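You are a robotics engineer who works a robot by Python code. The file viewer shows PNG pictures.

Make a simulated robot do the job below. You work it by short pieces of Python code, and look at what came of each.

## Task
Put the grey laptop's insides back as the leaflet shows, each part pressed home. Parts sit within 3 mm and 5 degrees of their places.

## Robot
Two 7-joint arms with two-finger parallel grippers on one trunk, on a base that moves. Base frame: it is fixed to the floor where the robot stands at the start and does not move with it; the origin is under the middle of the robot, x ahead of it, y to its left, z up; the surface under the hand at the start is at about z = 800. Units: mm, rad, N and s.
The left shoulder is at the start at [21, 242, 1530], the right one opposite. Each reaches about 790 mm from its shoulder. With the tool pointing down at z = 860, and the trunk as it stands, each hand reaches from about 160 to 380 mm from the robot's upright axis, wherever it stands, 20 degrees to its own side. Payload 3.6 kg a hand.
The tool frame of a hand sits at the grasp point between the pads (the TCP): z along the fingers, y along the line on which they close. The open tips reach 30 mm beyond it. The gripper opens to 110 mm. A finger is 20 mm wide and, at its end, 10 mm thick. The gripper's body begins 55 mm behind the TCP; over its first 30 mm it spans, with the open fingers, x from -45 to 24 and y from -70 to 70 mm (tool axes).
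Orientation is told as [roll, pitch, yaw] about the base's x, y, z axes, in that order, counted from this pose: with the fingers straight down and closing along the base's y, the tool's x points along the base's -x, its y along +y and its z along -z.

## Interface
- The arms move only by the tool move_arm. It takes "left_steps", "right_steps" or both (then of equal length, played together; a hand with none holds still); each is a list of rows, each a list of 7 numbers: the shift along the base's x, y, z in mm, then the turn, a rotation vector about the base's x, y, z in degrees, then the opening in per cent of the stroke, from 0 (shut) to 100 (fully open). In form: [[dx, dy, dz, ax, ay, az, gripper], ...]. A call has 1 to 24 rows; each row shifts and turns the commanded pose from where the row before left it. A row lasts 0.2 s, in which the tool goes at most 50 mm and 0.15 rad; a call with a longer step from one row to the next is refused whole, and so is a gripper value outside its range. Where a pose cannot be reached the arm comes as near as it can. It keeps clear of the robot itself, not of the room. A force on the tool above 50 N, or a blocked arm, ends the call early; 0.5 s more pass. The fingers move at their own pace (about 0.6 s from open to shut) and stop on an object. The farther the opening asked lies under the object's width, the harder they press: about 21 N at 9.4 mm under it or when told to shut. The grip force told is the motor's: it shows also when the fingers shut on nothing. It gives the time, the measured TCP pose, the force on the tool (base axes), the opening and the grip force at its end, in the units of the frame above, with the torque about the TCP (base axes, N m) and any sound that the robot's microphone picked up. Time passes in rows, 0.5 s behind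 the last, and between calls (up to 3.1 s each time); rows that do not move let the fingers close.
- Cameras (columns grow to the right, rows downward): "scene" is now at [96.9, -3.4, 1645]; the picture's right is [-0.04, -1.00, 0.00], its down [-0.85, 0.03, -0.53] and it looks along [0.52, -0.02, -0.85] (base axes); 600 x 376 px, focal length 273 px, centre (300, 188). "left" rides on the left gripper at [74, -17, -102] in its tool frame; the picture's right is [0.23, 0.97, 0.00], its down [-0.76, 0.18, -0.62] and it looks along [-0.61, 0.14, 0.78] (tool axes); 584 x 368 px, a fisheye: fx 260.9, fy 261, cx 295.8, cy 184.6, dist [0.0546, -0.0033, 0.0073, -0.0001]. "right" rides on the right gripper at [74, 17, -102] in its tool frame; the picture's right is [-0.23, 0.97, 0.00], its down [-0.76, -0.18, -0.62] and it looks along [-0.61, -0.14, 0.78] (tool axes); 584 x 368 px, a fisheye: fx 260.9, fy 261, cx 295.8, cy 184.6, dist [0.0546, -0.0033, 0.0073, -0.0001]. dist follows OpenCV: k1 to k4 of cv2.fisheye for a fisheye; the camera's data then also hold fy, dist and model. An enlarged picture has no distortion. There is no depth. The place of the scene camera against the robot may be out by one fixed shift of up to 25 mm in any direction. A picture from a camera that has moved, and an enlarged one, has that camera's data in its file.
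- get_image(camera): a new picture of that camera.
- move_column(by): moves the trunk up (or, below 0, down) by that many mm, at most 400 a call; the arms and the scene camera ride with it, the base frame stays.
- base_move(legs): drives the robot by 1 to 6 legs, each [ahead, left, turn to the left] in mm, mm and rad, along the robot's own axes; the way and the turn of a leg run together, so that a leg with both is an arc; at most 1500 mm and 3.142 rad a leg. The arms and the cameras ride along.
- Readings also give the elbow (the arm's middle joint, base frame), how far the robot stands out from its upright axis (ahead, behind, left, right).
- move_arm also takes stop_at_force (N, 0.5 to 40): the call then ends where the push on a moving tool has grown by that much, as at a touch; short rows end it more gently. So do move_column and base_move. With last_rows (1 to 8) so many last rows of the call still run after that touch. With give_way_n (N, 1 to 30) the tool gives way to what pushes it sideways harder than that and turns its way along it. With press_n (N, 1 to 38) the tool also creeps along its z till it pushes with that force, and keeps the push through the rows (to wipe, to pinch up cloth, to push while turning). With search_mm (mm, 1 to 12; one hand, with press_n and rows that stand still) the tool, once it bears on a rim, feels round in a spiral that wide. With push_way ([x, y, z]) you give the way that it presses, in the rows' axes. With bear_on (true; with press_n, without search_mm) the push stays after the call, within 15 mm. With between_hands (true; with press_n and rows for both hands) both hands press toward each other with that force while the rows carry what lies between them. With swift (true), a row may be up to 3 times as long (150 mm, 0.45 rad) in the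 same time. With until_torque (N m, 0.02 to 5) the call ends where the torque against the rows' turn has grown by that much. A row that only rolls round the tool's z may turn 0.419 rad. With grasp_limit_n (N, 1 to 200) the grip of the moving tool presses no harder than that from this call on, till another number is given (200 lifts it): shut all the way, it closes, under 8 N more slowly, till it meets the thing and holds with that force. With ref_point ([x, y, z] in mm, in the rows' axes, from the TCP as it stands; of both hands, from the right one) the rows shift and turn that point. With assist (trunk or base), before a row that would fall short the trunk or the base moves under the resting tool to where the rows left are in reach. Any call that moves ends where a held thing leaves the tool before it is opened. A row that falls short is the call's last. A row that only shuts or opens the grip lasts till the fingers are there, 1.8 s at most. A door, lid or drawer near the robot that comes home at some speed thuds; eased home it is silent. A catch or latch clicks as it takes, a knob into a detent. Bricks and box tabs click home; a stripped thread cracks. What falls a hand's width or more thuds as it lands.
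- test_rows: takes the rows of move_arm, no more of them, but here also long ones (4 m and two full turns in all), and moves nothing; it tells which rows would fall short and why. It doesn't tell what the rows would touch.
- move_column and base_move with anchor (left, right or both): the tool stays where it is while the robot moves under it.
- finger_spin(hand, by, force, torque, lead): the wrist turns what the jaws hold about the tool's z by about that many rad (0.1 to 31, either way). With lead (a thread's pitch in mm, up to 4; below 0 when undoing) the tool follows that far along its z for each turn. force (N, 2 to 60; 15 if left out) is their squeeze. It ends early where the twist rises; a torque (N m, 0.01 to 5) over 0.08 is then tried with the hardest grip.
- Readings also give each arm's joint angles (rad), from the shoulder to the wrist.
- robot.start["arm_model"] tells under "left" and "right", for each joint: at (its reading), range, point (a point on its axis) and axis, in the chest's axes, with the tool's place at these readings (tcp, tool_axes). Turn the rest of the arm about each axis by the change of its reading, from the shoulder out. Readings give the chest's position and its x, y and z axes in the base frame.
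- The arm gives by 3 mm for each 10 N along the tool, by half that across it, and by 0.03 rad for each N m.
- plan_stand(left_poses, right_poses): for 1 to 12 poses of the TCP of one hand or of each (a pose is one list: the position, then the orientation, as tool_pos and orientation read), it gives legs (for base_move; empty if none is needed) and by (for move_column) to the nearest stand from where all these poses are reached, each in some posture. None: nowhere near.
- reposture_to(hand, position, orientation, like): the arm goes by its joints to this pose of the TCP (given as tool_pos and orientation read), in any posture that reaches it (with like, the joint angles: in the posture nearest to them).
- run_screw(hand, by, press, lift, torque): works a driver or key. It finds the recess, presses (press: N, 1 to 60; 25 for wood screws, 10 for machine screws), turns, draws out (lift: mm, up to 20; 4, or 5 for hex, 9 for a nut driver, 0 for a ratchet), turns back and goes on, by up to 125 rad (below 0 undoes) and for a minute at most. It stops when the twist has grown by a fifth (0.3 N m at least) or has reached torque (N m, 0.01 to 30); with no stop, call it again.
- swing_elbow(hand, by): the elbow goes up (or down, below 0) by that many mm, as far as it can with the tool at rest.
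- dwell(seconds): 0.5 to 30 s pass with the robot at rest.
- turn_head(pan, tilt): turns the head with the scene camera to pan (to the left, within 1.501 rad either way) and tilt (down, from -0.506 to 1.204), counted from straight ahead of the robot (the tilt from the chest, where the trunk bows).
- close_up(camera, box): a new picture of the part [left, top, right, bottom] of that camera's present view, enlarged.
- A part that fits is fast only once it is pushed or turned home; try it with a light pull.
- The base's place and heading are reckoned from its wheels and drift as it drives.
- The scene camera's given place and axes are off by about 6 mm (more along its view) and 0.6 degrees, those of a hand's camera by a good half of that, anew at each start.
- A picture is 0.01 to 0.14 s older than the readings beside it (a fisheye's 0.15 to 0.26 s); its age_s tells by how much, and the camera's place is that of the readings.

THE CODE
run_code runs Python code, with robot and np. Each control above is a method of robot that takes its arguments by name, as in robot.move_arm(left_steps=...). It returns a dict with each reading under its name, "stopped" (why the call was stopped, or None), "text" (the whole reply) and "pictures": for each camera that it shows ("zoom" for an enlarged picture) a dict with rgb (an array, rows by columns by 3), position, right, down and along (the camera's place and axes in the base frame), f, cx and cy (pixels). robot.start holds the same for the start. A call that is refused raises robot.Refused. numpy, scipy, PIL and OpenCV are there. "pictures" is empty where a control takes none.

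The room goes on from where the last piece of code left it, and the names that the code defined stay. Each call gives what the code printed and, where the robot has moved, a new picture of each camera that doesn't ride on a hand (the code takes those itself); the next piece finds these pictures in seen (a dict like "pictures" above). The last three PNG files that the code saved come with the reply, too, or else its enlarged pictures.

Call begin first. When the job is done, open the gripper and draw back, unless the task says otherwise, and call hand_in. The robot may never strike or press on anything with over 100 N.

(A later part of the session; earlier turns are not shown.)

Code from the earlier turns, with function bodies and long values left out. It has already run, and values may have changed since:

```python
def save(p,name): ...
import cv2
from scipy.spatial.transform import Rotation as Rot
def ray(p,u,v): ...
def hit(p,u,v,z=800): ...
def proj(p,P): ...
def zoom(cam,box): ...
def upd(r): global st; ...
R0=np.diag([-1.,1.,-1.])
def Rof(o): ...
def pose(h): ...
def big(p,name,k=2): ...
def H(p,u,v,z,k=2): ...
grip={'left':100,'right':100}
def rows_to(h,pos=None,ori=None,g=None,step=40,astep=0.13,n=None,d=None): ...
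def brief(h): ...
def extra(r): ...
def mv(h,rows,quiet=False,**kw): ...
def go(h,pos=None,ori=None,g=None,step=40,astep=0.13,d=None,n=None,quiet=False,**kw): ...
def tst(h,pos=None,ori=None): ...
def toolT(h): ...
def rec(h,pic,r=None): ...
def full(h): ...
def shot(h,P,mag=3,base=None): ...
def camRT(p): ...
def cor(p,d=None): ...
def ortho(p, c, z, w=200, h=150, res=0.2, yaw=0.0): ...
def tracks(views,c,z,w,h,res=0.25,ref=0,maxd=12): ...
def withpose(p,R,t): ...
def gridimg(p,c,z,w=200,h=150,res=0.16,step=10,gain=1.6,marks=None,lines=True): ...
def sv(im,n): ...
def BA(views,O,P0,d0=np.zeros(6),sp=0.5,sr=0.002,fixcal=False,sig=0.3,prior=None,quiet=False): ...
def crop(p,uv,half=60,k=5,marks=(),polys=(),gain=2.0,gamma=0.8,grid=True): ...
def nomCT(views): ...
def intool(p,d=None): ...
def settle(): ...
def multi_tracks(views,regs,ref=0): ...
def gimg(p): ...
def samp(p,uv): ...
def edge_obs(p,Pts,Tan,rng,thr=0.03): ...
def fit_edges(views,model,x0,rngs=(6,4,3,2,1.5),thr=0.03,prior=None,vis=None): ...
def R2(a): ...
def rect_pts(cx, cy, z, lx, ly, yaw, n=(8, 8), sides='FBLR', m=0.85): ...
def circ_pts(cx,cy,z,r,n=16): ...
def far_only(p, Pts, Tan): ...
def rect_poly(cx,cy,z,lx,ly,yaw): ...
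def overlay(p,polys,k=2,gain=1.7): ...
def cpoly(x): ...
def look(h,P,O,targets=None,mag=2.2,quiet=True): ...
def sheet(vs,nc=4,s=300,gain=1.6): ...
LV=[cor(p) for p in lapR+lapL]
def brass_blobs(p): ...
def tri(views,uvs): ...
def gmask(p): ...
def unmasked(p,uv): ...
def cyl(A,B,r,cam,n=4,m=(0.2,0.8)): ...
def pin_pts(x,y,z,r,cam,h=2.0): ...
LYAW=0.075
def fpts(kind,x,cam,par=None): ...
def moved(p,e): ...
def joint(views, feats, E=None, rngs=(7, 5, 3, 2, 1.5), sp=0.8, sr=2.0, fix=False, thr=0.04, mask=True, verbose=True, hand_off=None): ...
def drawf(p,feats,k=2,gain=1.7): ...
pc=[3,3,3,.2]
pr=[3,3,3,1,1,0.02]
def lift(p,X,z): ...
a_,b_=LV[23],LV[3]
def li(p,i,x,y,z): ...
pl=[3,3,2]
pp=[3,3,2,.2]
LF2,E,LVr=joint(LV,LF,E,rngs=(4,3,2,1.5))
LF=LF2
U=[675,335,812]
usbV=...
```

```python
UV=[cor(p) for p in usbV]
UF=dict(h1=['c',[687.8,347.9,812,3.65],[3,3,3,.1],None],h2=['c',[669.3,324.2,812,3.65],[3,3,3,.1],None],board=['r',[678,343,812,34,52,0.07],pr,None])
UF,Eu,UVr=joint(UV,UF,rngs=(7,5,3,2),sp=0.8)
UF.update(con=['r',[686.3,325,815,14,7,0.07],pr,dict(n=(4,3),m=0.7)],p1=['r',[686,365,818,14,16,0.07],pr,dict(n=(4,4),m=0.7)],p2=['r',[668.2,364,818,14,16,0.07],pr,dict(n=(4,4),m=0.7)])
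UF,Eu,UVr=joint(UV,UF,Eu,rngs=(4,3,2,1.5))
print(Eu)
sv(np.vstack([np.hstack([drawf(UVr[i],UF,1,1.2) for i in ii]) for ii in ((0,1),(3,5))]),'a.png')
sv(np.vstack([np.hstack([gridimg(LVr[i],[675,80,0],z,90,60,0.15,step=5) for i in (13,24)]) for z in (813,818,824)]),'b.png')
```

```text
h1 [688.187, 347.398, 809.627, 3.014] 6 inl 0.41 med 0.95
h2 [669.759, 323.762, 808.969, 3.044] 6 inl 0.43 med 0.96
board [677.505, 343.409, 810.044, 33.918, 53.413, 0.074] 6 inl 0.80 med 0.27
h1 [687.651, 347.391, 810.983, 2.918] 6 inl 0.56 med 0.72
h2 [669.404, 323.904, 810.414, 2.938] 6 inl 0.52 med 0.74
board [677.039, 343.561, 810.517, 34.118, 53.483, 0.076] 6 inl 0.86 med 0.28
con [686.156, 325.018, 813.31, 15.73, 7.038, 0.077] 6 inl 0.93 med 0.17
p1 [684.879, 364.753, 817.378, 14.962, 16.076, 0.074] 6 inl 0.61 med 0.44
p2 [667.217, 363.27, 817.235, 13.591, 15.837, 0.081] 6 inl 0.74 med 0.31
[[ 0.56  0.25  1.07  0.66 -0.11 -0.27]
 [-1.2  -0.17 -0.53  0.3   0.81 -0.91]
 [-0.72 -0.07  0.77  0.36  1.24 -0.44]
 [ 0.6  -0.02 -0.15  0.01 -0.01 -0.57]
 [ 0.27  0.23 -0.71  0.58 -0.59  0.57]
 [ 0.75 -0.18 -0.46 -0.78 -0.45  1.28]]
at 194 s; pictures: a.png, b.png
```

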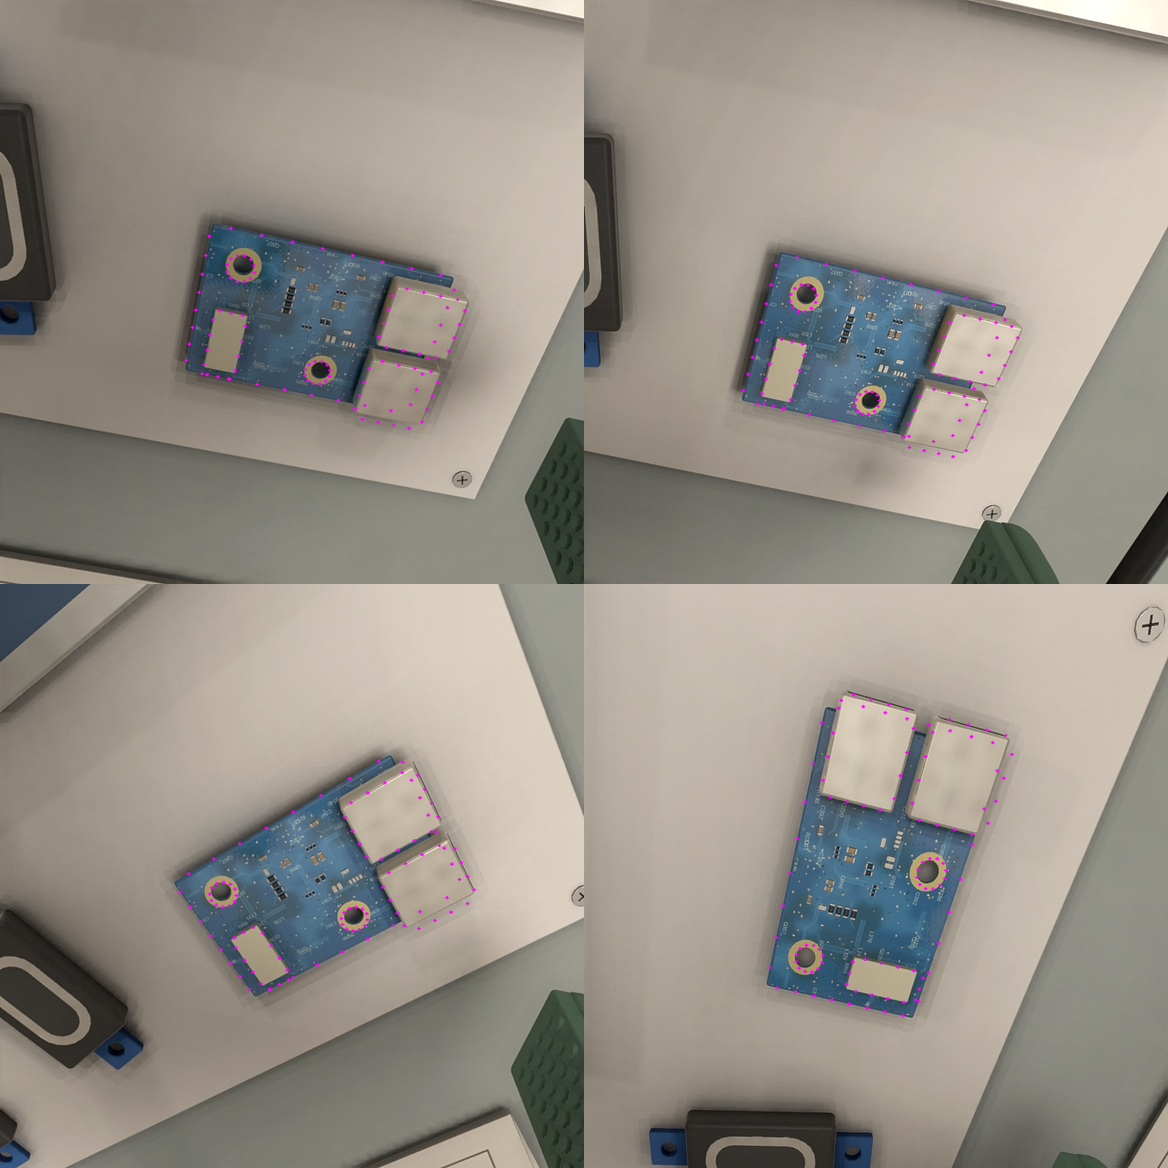

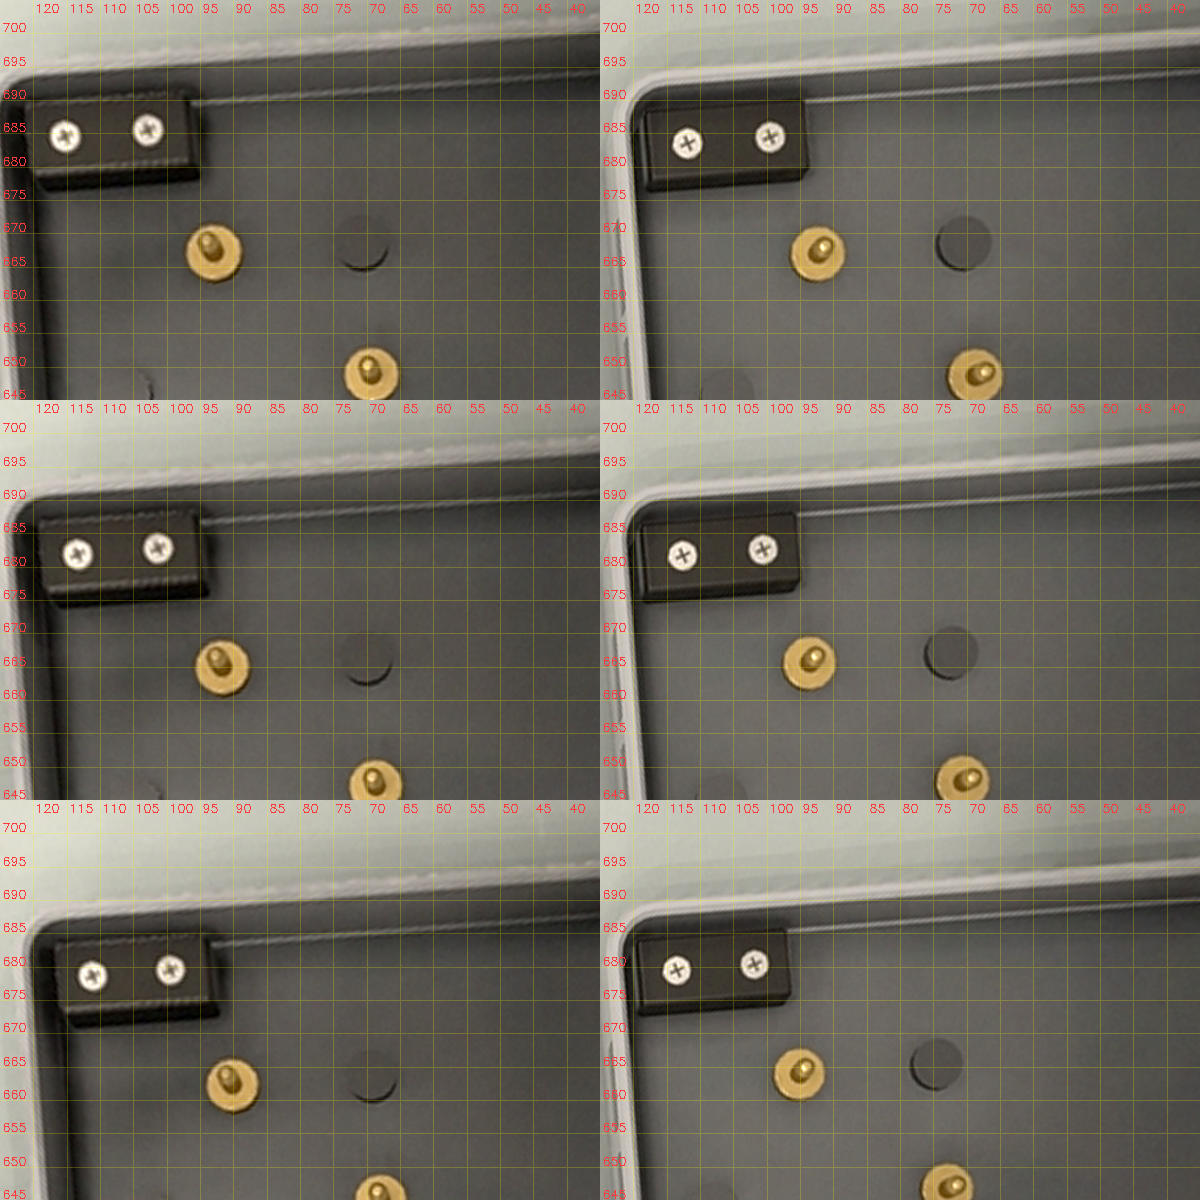

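```python
def edge_obs(p,Pts,Tan,rng,thr=0.03,w=None):
    uv=proj(p,Pts); t=proj(p,Pts+Tan*0.2)-uv; t/=np.linalg.norm(t,axis=1,keepdims=True)+1e-9; nrm=np.stack([-t[:,1],t[:,0]],1)
    s=np.arange(-rng-1,rng+1.01,0.25)
    I=sum(samp(p,uv[:,None]+nrm[:,None]*s[None,:,None]+k*t[:,None]) for k in (-2,-1,0,1,2))/5
    D=I[:,4:]-I[:,:-4]; G=np.linalg.norm(D,axis=2) if w is None else np.maximum(-(D@np.array(w,float)),0); s=s[2:-2]
    pk=(G[:,1:-1]>=G[:,2:])&(G[:,1:-1]>=G[:,:-2]); sc=G[:,1:-1]*pk*np.exp(-0.5*(s[1:-1]/(rng*0.8))**2); j=sc.argmax(1)+1; n=np.arange(len(j))
    a,b,c=G[n,j-1],G[n,j],G[n,j+1]; off=s[j]+0.25*np.clip(0.5*(a-c)/(a-2*b+c-1e-9),-1,1)
    Hh,W=p['rgb'].shape[:2]
    ok=(sc.max(1)>0)&(b>thr)&(uv[:,0]>6)&(uv[:,0]<W-6)&(uv[:,1]>6)&(uv[:,1]<Hh-6)
    return uv+nrm*off[:,None],nrm,ok
GOLD=[1,0,-1];BRIGHT=[.58,.58,.58];DARK=[-.58,-.58,-.58];BLUE=[-1,0,1];GREEN=[-1,1,0]
def joint(views,feats,E=None,rngs=(7,5,3,2,1.5),sp=0.8,sr=2.0,fix=False,thr=0.04,mask=True,verbose=True,shared=False):
    names=list(feats); nv=len(views); ne=1 if shared else nv; E=np.zeros((ne,6)) if E is None else np.array(E,float).reshape(-1,6)
    ei=[0 if shared else i for i in range(nv)]
    X=[np.array(feats[n][1],float) for n in names]; X0=[x.copy() for x in X]; off=np.cumsum([6*ne]+[0 if fix else len(x) for x in X])
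    for p in views: gimg(p); gmask(p)
    for rng in rngs:
        ob=[]
        for i,p in enumerate(views):
            q=moved(p,E[ei[i]]); cam=np.array(q['position'])
            for j,n in enumerate(names):
                Pts,Tan=fpts(feats[n][0],X[j],cam,feats[n][3]); uv=proj(q,Pts)
                if not ((uv>6)&(uv<578)).all(1).any() or ((Pts-cam)@q['along']).min()<5: continue
                o,nr,ok=edge_obs(q,Pts,Tan,rng*q['f']/500,thr,feats[n][4] if len(feats[n])>4 else None)
                if mask is True: ok&=unmasked(p,uv)
                elif mask: ok&=mask(p,uv)
                if ok.sum()>=3: ob.append((i,j,o[ok],nr[ok],ok))
        for it in range(3):
            Q=[moved(p,E[ei[i]]) for i,p in enumerate(views)]; Qd=[[moved(p,E[ei[i]]+0.01*np.eye(6)[k]) for k in range(6)] for i,p in enumerate(views)]
            A=np.zeros((off[-1],off[-1]));b=np.zeros(off[-1]); stat={}
            for i,j,o,nr,ok in ob:
                f_=feats[names[j]]; cam=np.array(Q[i]['position']); Pts=fpts(f_[0],X[j],cam,f_[3])[0][ok]
                r=((proj(Q[i],Pts)-o)*nr).sum(1); J=[(((proj(Qd[i][k],Pts)-o)*nr).sum(1)-r)/0.01 for k in range(6)]; ix=list(range(6*ei[i],6*ei[i]+6))
                if not fix:
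                    for k in range(len(X[j])):
                        x=X[j].copy();x[k]+=1e-4; J.append((((proj(Q[i],fpts(f_[0],x,cam,f_[3])[0][ok])-o)*nr).sum(1)-r)/1e-4); ix.append(off[j]+k)
                sc=max(1,Q[i]['f']/700); J=np.array(J).T; w=1/(1+(r/max(0.4*sc,rng/4*Q[i]['f']/500))**2)/(0.7*sc)**2
                A[np.ix_(ix,ix)]+=J.T@(J*w[:,None]); b[ix]-=J.T@(w*r); stat.setdefault(names[j],[]).append(r/sc)
            s=np.tile(np.r_[np.broadcast_to(sp,3),np.broadcast_to(sr,3)],ne); A[np.arange(6*ne),np.arange(6*ne)]+=1/s**2; b[:6*ne]-=E.ravel()/s**2
            if not fix:
                for j,n in enumerate(names):
                    s=np.array(feats[n][2],float); k=np.arange(off[j],off[j+1]); A[k,k]+=1/s**2; b[k]-=(X[j]-X0[j])/s**2
            dx=np.linalg.solve(A,b); E+=dx[:6*ne].reshape(ne,6)
            if not fix:
                for j in range(len(X)): X[j]=X[j]+dx[off[j]:off[j+1]]
    out={n:[feats[n][0],X[j]]+list(feats[n][2:]) for j,n in enumerate(names)}
    if verbose and not fix:
        for n in names:
            if n in stat: r=np.concatenate(stat[n]); print(n,np.round(out[n][1],3).tolist(),len(stat[n]),'inl %.2f med %.2f'%(np.mean(abs(r)<0.8),np.median(abs(r))))
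    elif verbose:
        print('   fit:',' '.join('%s:%d/%d'%(n,(abs(np.concatenate(stat[n]))<0.8).sum(),len(np.concatenate(stat[n]))) for n in stat),'E',E[0].round(2),'sd',np.sqrt(np.diag(np.linalg.inv(A))[:6]).round(2))
    return out,E,[moved(p,E[ei[i]]) for i,p in enumerate(views)]
def toolof(q):
    h=q.get('h') or q.get('hand'); c=intool(q); Rc,tc=camRT(c); R,t=camRT(q); Rt=R@Rc.T; return t-Rt@tc,Rt
def oriof(R): return Rot.from_matrix(R@R0.T).as_euler('xyz')
def loc(ps,feats,rngs=(9,6,4,3,2,1.5),sp=1.5,sr=2.5,**kw):
    vs=[cor(p) for p in ps]
    for v in vs[1:]:
        for k in ('position','right','down','along','tp'): v[k]=vs[0][k]
    _,E,q=joint(vs,feats,rngs=rngs,sp=sp,sr=sr,fix=True,shared=True,**kw); return q
UF=dict(h1=['c',[687.7,347.4,810.6,3.65],[3,3,3,.1],None,GOLD],h2=['c',[669.4,323.9,810.6,3.65],[3,3,3,.1],None,GOLD],board=['r',[677.2,343,810.6,34,52,0.075],pr,dict(sides='FBR'),BLUE],
 con=['r',[686.3,325,813.3,14,7,0.075],pr,dict(n=(4,3),m=0.7),GOLD])
UF,Eu,UVr=joint(UV,UF,Eu,rngs=(5,3,2,1.5))
for n in ('m1','m2','m3','u1','u2'): LF[n]=list(LF[n][:4])+[GOLD]
for n in ('label','wcon'): LF[n]=list(LF[n][:4])+[BRIGHT]
LOC={k:v for k,v in LF.items() if k not in('f1','f2','bcon')}
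def touch(h,n=20,f=3,s=1.0):
    r=mv(h,[[0,0,-s,0,0,0,grip[h]]]*n,stop_at_force=f,quiet=True); settle(); print(brief(h)); return r
go('left',[660,200,920],[0,0,-0.7],g=0,quiet=True)
go('left',[600,30,900],[0,0,0.07],quiet=True); go('left',[590,30,853]); touch('left')
f=full('left'); ps=[shot('left',T,2.5,f) for T in ([545,-20,812],[560,80,812])]
q=loc(ps,LOC); tp,tR=toolof(q[0]); print('left tool',tp,oriof(tR)*1000,'tip',tp[2]-812.75)
sv(np.hstack([drawf(a,LOC,1) for a in q]),'a.png')
go('left',d=[0,0,60],quiet=True); go('left',[560,250,940],g=100)
go('right',[600,-120,920],[0,0,0.07],g=0,quiet=True); go('right',[590,-120,853]); touch('right')
f=full('right'); ps=[shot('right',T,2.5,f) for T in ([545,-60,812],[550,-170,812])]
q=loc(ps,LOC); tp,tR=toolof(q[0]); print('right tool',tp,oriof(tR)*1000,'tip',tp[2]-812.75)
sv(np.hstack([drawf(a,LOC,1) for a in q]),'b.png')
go('right',d=[0,0,60],quiet=True); go('right',[520,-330,960],g=100)
```

```text
h1 [686.449, 347.425, 811.716, 3.721] 6 inl 1.00 med 0.11
h2 [668.051, 323.992, 811.869, 3.762] 6 inl 1.00 med 0.12
board [676.723, 342.759, 811.124, 34.055, 52.011, 0.075] 6 inl 1.00 med 0.11
con [685.106, 324.766, 813.154, 14.716, 7.526, 0.074] 6 inl 0.93 med 0.31
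left pos [586.4, 31.7, 853.7] ori [-0.002, 0.0, 0.066] F [0.3, 0.1, -0.1] T [-0.02, -0.03, -0.02] open 0.0 gf 15.7 elbow [406.7, 255.3, 1056.1]
  >> stopped in row 16 (left hand): the force on the tool changed by as much as was asked; the commanded pose now lies on the row's line, as far along as the tool got
left pos [588.9, 31.9, 840.7] ori [-0.001, 0.0, 0.067] F [-1.8, 0.6, 0.8] T [0.06, 0.03, 0.03] open 0.0 gf 16.1 elbow [402.3, 252.0, 1054.9]
   fit: m1:0/12 label:30/30 wcon:18/18 sFR:16/16 sBR:8/20 m1p:10/11 sFL:16/16 sBL:8/16 bFL:16/16 kL1:9/10 kL2:5/5 E [-0.93 -0.76  1.61 -1.46  2.07 -0.15] sd [0.05 0.05 0.06 0.8  1.21 0.35]
left tool [587.63  32.05 841.54] [-4.09  1.09 66.23] tip 28.787697903575463
left pos [556.5, 249.2, 940.4] ori [-0.001, -0.002, 0.066] F [0.5, 0.0, -0.4] T [-0.01, 0.02, 0.03] open 109.9 gf 0.2 elbow [335.3, 431.3, 1118.0]
right pos [589.0, -119.7, 853.5] ori [-0.003, 0.005, 0.069] F [1.1, 0.2, 0.0] T [0.0, 0.01, 0.01] open 0.2 gf 16.7 elbow [326.8, -232.8, 1002.0]
  >> stopped in row 14 (right hand): the force on the tool changed by as much as was asked; the commanded pose now lies on the row's line, as far along as the tool got
right pos [591.1, -119.2, 841.9] ori [-0.005, 0.003, 0.069] F [-0.9, 0.2, 1.2] T [-0.03, 0.02, -0.01] open 0.2 gf 16.0 elbow [322.9, -227.2, 1004.7]
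   fit: m1:1/7 u1:3/6 u2:3/11 label:32/32 wcon:18/18 sFR:9/13 sBR:0/9 m1p:10/11 u2p:7/10 m2:1/11 bFR:16/16 bBR:12/16 kR1:8/11 kR2:10/10 m2p:10/10 E [ 0.82 -0.46  0.13 -0.55 -1.91 -0.54] sd [0.04 0.05 0.09 0.77 1.09 0.26]
right tool [ 590.8  -120.92  840.76] [-3.23  0.69 69.31] tip 28.011291945686708
right pos [521.4, -328.6, 959.5] ori [0.003, 0.003, 0.069] F [-0.9, -0.4, 0.4] T [0.0, 0.0, 0.02] open 109.9 gf 0.0 elbow [274.2, -432.7, 1036.3]
at 215 s; pictures: scene, a.png, b.png
```

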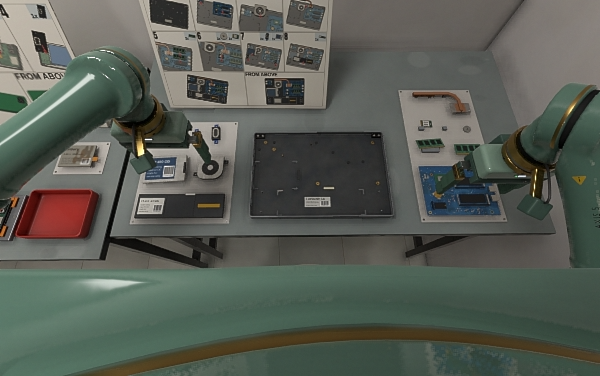

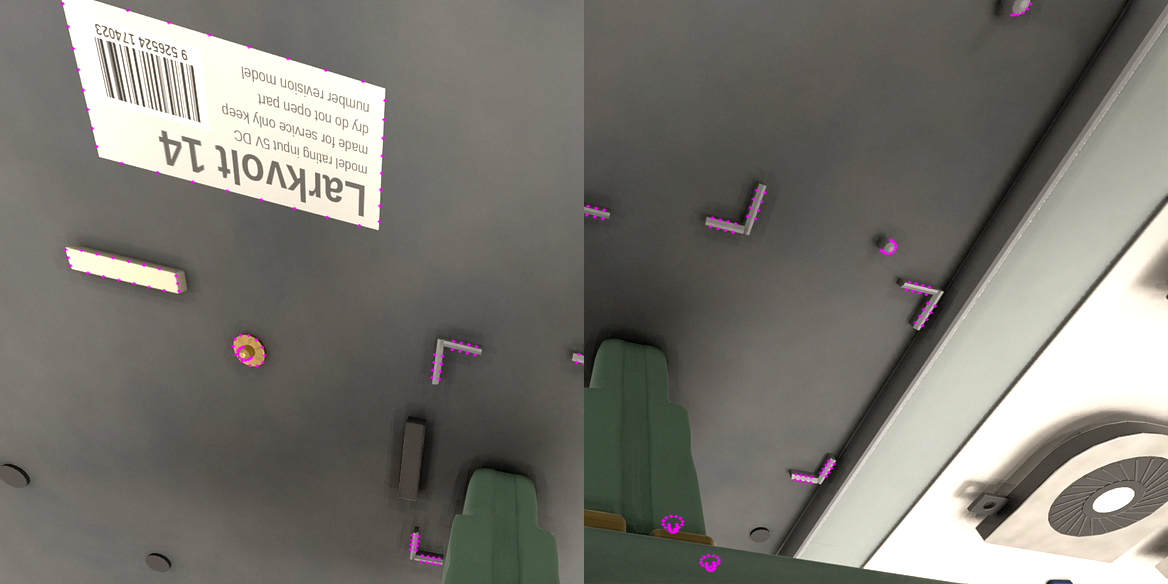

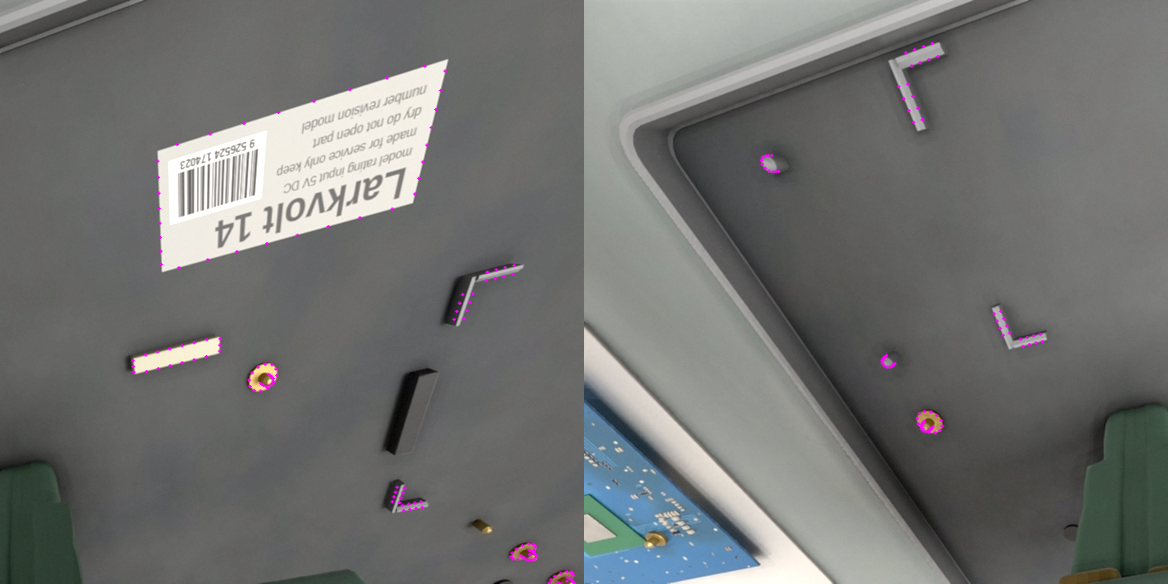

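```python
for n in ('m1','m2','m3','u1','u2'): LF[n]=list(LF[n][:4])
LOC={k:v for k,v in LF.items() if k not in('f1','f2','bcon')}
RED=[1,0.3,0]
for n in ('h1','h2','con'): UF[n][4]=RED
UF,Eu,UVr=joint(UV,UF,Eu,rngs=(3,2,1.5))
print('hole spacing',np.linalg.norm(UF['h1'][1][:2]-UF['h2'][1][:2]),'pins',np.linalg.norm(LF['u1'][1][:2]-LF['u2'][1][:2]))
TIP={'left':np.array([0.4,0.25,28.8]),'right':np.array([0.7,0.65,28.0])}
def shots(h,targets,mag):
    f=full(h); mags=np.broadcast_to(mag,len(targets)); return [shot(h,T,m,f) for T,m in zip(targets,mags)]
def where(h,feats,targets,mag,**kw):
    q=loc(shots(h,targets,mag),feats,**kw); tp,tR=toolof(q[0]); return tp,tR,q
def relmove(h,dp,rv=np.zeros(3),g=None,step=20,pad=1,quiet=True,**kw):
    n=int(max(1,np.ceil(np.linalg.norm(dp)/step),np.ceil(np.linalg.norm(rv)/0.1))); g=grip[h] if g is None else g
    return mv(h,[list(np.array(dp)/n)+list(np.degrees(rv)/n)+[g]]*n+[[0,0,0,0,0,0,g]]*pad,quiet=quiet,**kw)
def servo(h,tp_t,tR_t,feats,targets,mag,tol=0.35,rtol=0.004,its=4,ztol=None,**kw):
    for k in range(its+1):
        tp,tR,q=where(h,feats,targets,mag,verbose=(k==0),**kw)
        dp=tp_t-tp; rv=Rot.from_matrix(tR_t@tR.T).as_rotvec()
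        print('   err',dp.round(2),(rv*1000).round(1))
        if (np.linalg.norm(dp[:2])<tol and abs(dp[2])<(ztol or 2*tol) and np.abs(rv).max()<rtol) or k==its: break
        if np.linalg.norm(dp)>8: print('too far, stop'); break
        relmove(h,dp,rv*(np.abs(rv)>rtol*0.5),pad=2)
    return tp,tR,q
def tipTarget(h,tip,yaw,roll=0,pitch=0):
    R=Rof([roll,pitch,yaw]); return np.array(tip,float)-R@TIP[h],R
b=UF['board'][1]; gU=np.r_[b[:2]+R2(b[5])@[0,-8.3],808.0]; yU=b[5]-np.pi/2
tp_t,tR_t=tipTarget('left',gU+[0,0,14],yU)
go('left',tp_t+[0,0,40],[0,0,yU],g=41); go('left',tp_t)
tp,tR,q=servo('left',tp_t,tR_t,UF,[U],3.5)
sv(drawf(q[0],UF,2,1.2),'a.png')
```

```text
h1 [686.524, 347.438, 811.493, 3.684] 6 inl 1.00 med 0.08
h2 [668.077, 323.966, 811.594, 3.715] 6 inl 1.00 med 0.08
board [676.777, 342.718, 810.874, 34.113, 52.014, 0.075] 6 inl 1.00 med 0.12
con [685.153, 324.722, 813.46, 14.09, 7.073, 0.076] 6 inl 0.99 med 0.08
hole spacing 29.85315462596798 pins 29.740304997973492
left pos [680.1, 335.2, 889.8] ori [0.003, 0.001, -1.5] F [-0.8, 0.8, 0.4] T [-0.01, 0.01, 0.0] open 45.4 gf 0.1 elbow [397.9, 387.3, 1114.5]
left pos [674.4, 332.0, 852.0] ori [-0.002, 0.003, -1.497] F [0.4, 0.2, 0.1] T [0.04, -0.01, -0.01] open 45.4 gf 0.0 elbow [396.3, 376.7, 1101.9]
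   fit: h1:12/12 h2:12/12 board:22/22 con:14/14 E [ 1.95  1.47  8.38  0.45 -0.5   0.18] sd [0.13 0.19 0.3  2.35 2.38 1.7 ]
   err [ 0.57  0.56 -8.38] [ 0.3 -1.3 -0.3]
too far, stop
at 219 s; pictures: scene, a.png
```

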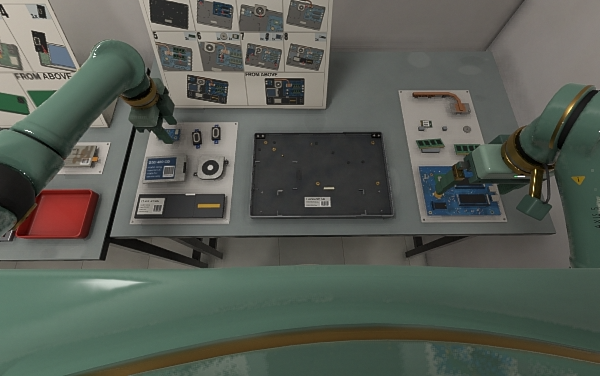

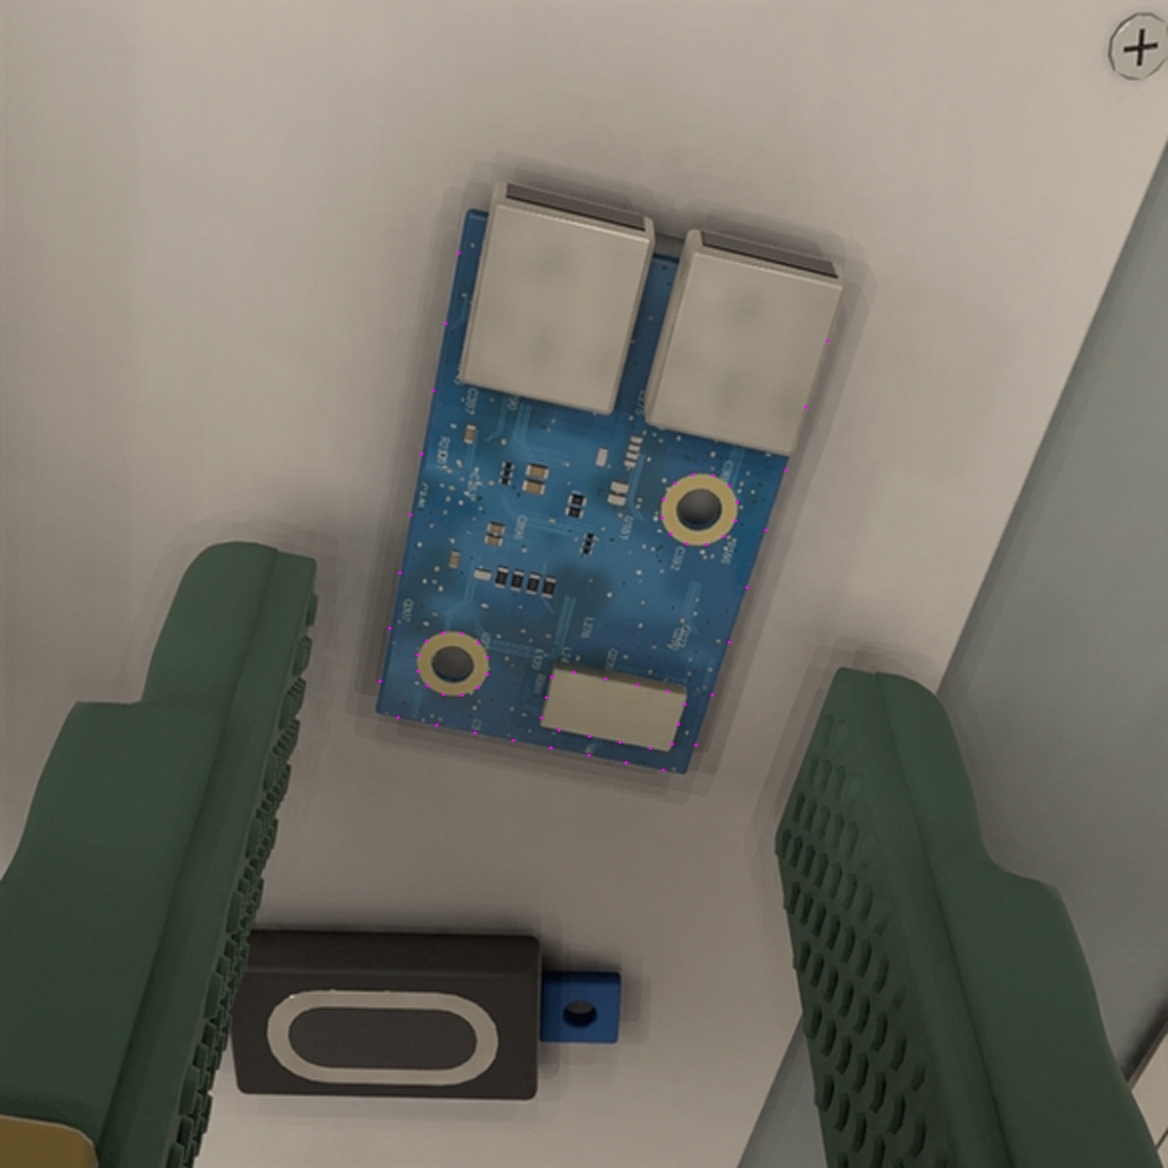

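```python
def shots(h,targets,mag):
    settle(); f=full(h); mags=np.broadcast_to(mag,len(targets)); return [shot(h,T,m,f) for T,m in zip(targets,mags)]
tp,tR,q=servo('left',tp_t,tR_t,UF,[U],3.5)
sv(drawf(q[0],UF,2,1.2),'a.png'); print(brief('left'))
```

```text
fit: h1:12/12 h2:12/12 board:22/22 con:14/14 E [ 0.71  0.6   0.49  1.08 -0.38 -0.43] sd [0.11 0.17 0.27 2.33 2.37 1.63]
   err [ 2.06  1.44 -0.67] [-1.2 -0.1  0.2]
   err [ 0.2  -0.59  0.16] [-1.8 -0.1  1.2]
   err [ 0.22 -0.64  0.16] [-1.8 -0.1  1. ]
   err [-0.25  0.55  0.28] [-0.   0.5  1.1]
   err [-0.49 -0.42 -0.18] [-0.8  0.5  0.6]
left pos [677.3, 332.8, 849.7] ori [0.0, 0.003, -1.495] F [0.8, 0.4, -0.3] T [-0.01, -0.02, -0.02] open 45.4 gf 0.0 elbow [398.2, 373.0, 1104.4]
at 224 s; pictures: scene, a.png
```

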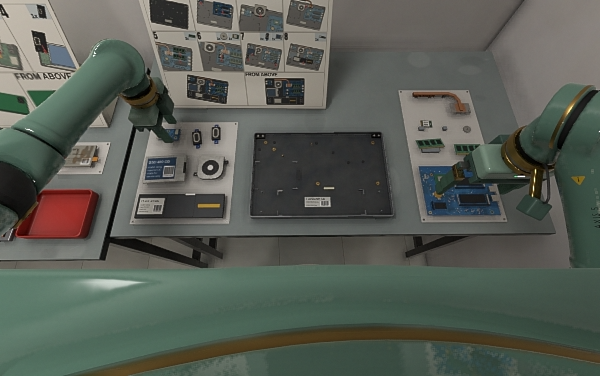

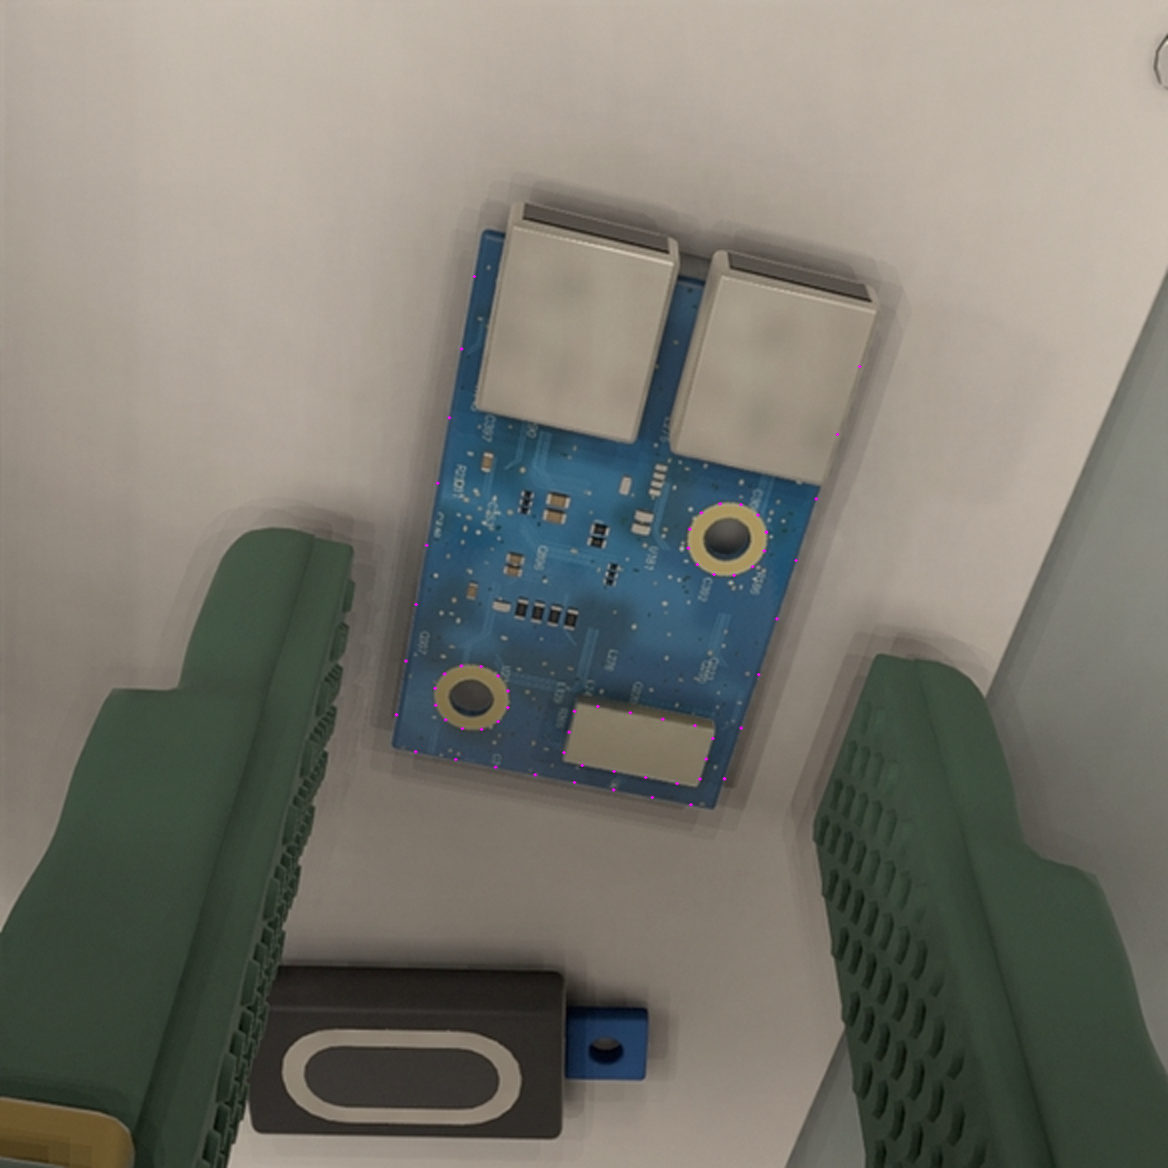

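```python
def servo(h,tp_t,tR_t,feats,targets,mag,tol=0.45,rtol=0.005,its=4,ztol=None,far=8,**kw):
    for k in range(its+1):
        tp,tR,q=where(h,feats,targets,mag,verbose=(k==0),**kw)
        dp=tp_t-tp; rv=Rot.from_matrix(tR_t@tR.T).as_rotvec()
        print('   err',dp.round(2),(rv*1000).round(1))
        if (np.linalg.norm(dp[:2])<tol and abs(dp[2])<(ztol or 2*tol) and np.abs(rv).max()<rtol) or k==its: break
        if np.linalg.norm(dp)>far: print('too far, stop'); break
        relmove(h,dp*(1 if np.linalg.norm(dp)>1.5 else 0.7),rv*(np.abs(rv)>rtol*0.5),pad=1)
    return tp,tR,q
tp_t,tR_t=tipTarget('left',gU,yU)
relmove('left',tp_t-tp,step=4,stop_at_force=4,quiet=False)
tp,tR,q=servo('left',tp_t,tR_t,UF,[U],3.5,tol=0.6,ztol=0.6)
r=mv('left',[[0,0,0,0,0,0,0]]*8,grasp_limit_n=12)
tp,tR,q=where('left',UF,[U],3.5); print(tp-tp_t)
sv(drawf(q[0],UF,2,1.2),'a.png')
```

```text
left pos [676.9, 334.0, 835.6] ori [0.0, 0.003, -1.497] F [0.2, -1.2, 0.2] T [0.02, -0.05, 0.01] open 45.4 gf 0.1 elbow [400.1, 365.4, 1097.4]
   fit: h1:12/12 h2:12/12 board:22/22 con:14/14 E [-0.83  0.26  0.56  1.24 -0.04  0.34] sd [0.08 0.15 0.23 2.29 2.34 1.59]
   err [ 0.23  0.13 -0.36] [-1.2 -0.1  0.4]
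left pos [677.5, 333.1, 836.4] ori [-0.002, 0.003, -1.495] F [0.4, 0.0, 0.7] T [0.0, 0.04, -0.03] open 33.5 gf 10.6 elbow [397.5, 365.2, 1101.6]
   fit: h1:12/12 h2:12/12 board:15/15 con:14/14 E [-0.89  0.08  0.14  0.98 -0.19 -2.82] sd [0.08 0.16 0.26 2.3  2.35 1.66]
[ 0.07 -0.25  0.07]
at 230 s; pictures: scene, a.png
```

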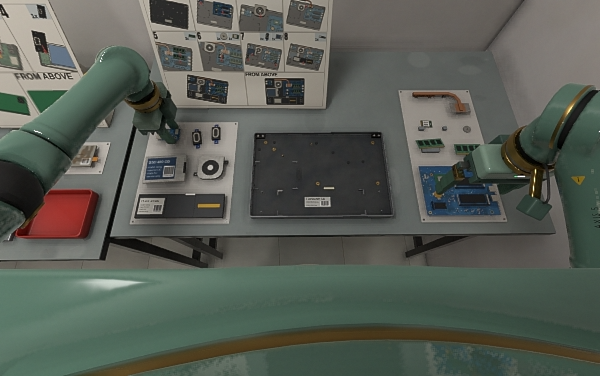

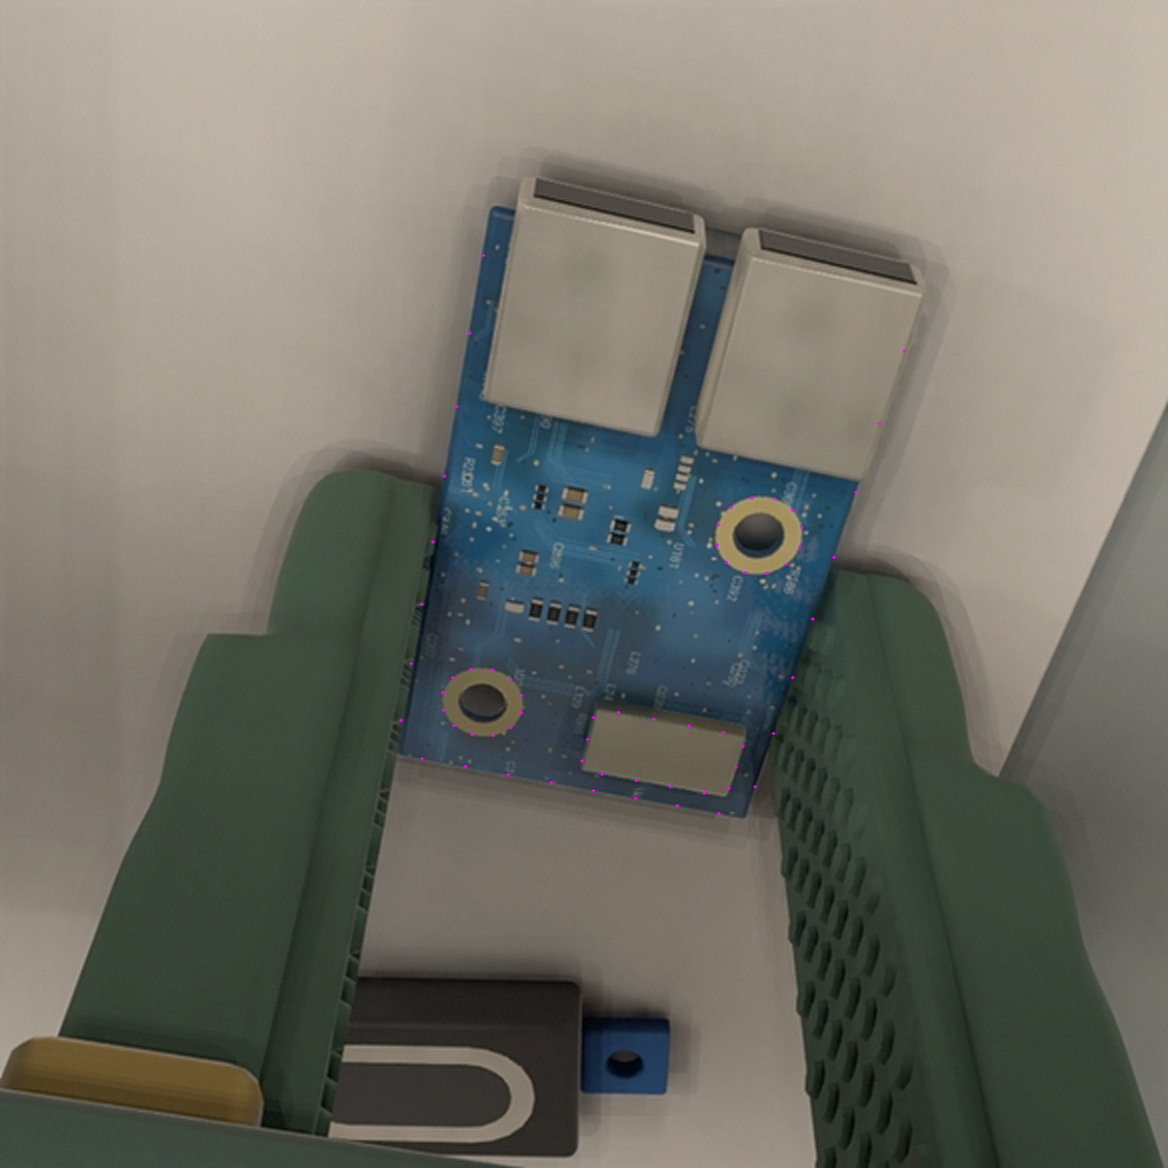

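```python
def camat(p,tp,tR):
    h=p.get('hand') or p.get('h'); c=intool(p); Rc,tc=camRT(c); q=withpose(p,tR@Rc,tp+tR@tc); q['tp']=np.array(tp); return q
def inhand(h,feats,G,targets,mag,sp=1.0,sr=8,rngs=(9,6,4,3,2,1.5),**kw):
    settle(); f=full(h); fq=camat(f,*G); mags=np.broadcast_to(mag,len(targets))
    vs=[camat(shot(h,T,m,fq),*G) for T,m in zip(targets,mags)]
    _,E,q=joint(vs,feats,rngs=rngs,sp=sp,sr=sr,fix=True,shared=True,**kw); return toolof(q[0]),q
def rigid2(A,B,dz=0):
    A,B=np.array(A)[:,:2],np.array(B)[:,:2]; a,b=A-A.mean(0),B-B.mean(0)
    th=np.arctan2((a[:,0]*b[:,1]-a[:,1]*b[:,0]).sum(),(a*b).sum()); R=Rot.from_euler('z',th).as_matrix(); t=np.r_[B.mean(0)-R2(th)@A.mean(0),dz]
    print('   rigid turn %.4f resid'%th,np.linalg.norm(A@R2(th).T+t[:2]-B,axis=1).round(2)); return R,t
def app(T,G): return T[0]@G[0]+T[1],T[0]@G[1]
G=(tp,tR)
relmove('left',[0,0,15],step=5); relmove('left',[0,0,45],quiet=False)
G2,q=inhand('left',UF,G,[U],3.5); print(G2[0]-G[0],oriof(G2[1])-oriof(G[1])); G=G2
TU=rigid2([UF['h1'][1],UF['h2'][1]],[LF['u1'][1],LF['u2'][1]],814.25+1.4-811.5)
tp_t,tR_t=app(TU,G); print(tp_t,oriof(tR_t))
print(tst('left',tp_t+[0,0,50],oriof(tR_t)))
go('left',tp_t+[0,0,55],oriof(tR_t),step=25); go('left',tp_t+[0,0,22],step=15)
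ps=shots('left',[[650,70,812],[600,90,812]],[2.5,2.5]); q=loc(ps,LOC); tp,tR=toolof(q[0]); print(tp-tp_t)
sv(drawf(q[0],LOC,2,1.4),'a.png');sv(drawf(q[1],LOC,2,1.4),'b.png')
```

```text
left pos [677.4, 333.5, 897.0] ori [0.0, 0.003, -1.495] F [-0.1, -0.1, -0.3] T [0.0, 0.0, 0.02] open 33.5 gf 10.4 elbow [395.2, 388.6, 1118.3]
   fit: h1:12/12 h2:12/12 board:15/15 con:14/14 E [-0.03  0.11  0.28  2.58  0.61 -2.97] sd [0.15 0.17 0.28 4.76 5.59 2.34]
[-0.03  0.11  0.28] [-0.  0. -0.]
   rigid turn 0.0057 resid [0.06 0.06]
[657.5   79.11 841.3 ] [-0.   0.  -1.5]
every row is in reach
left pos [657.0, 78.8, 897.2] ori [-0.002, 0.003, -1.495] F [0.3, -0.1, -0.1] T [-0.08, 0.04, -0.02] open 33.5 gf 10.4 elbow [434.1, 266.0, 1080.4]
left pos [658.1, 79.9, 863.7] ori [0.0, 0.003, -1.495] F [0.2, 0.0, -0.3] T [-0.01, 0.01, 0.04] open 33.5 gf 10.1 elbow [430.0, 256.6, 1076.0]
   fit: u1:4/8 u2:9/18 sFL:13/32 sFR:10/11 u2p:7/19 label:14/14 sBL:12/16 sBR:16/16 bFL:4/10 kL1:4/10 E [-1.65 -0.35  0.16  2.99  0.65 -2.5 ] sd [0.1  0.11 0.19 1.18 1.49 0.77]
[-0.32  0.39 22.13]
at 236 s; pictures: scene, a.png, b.png
```

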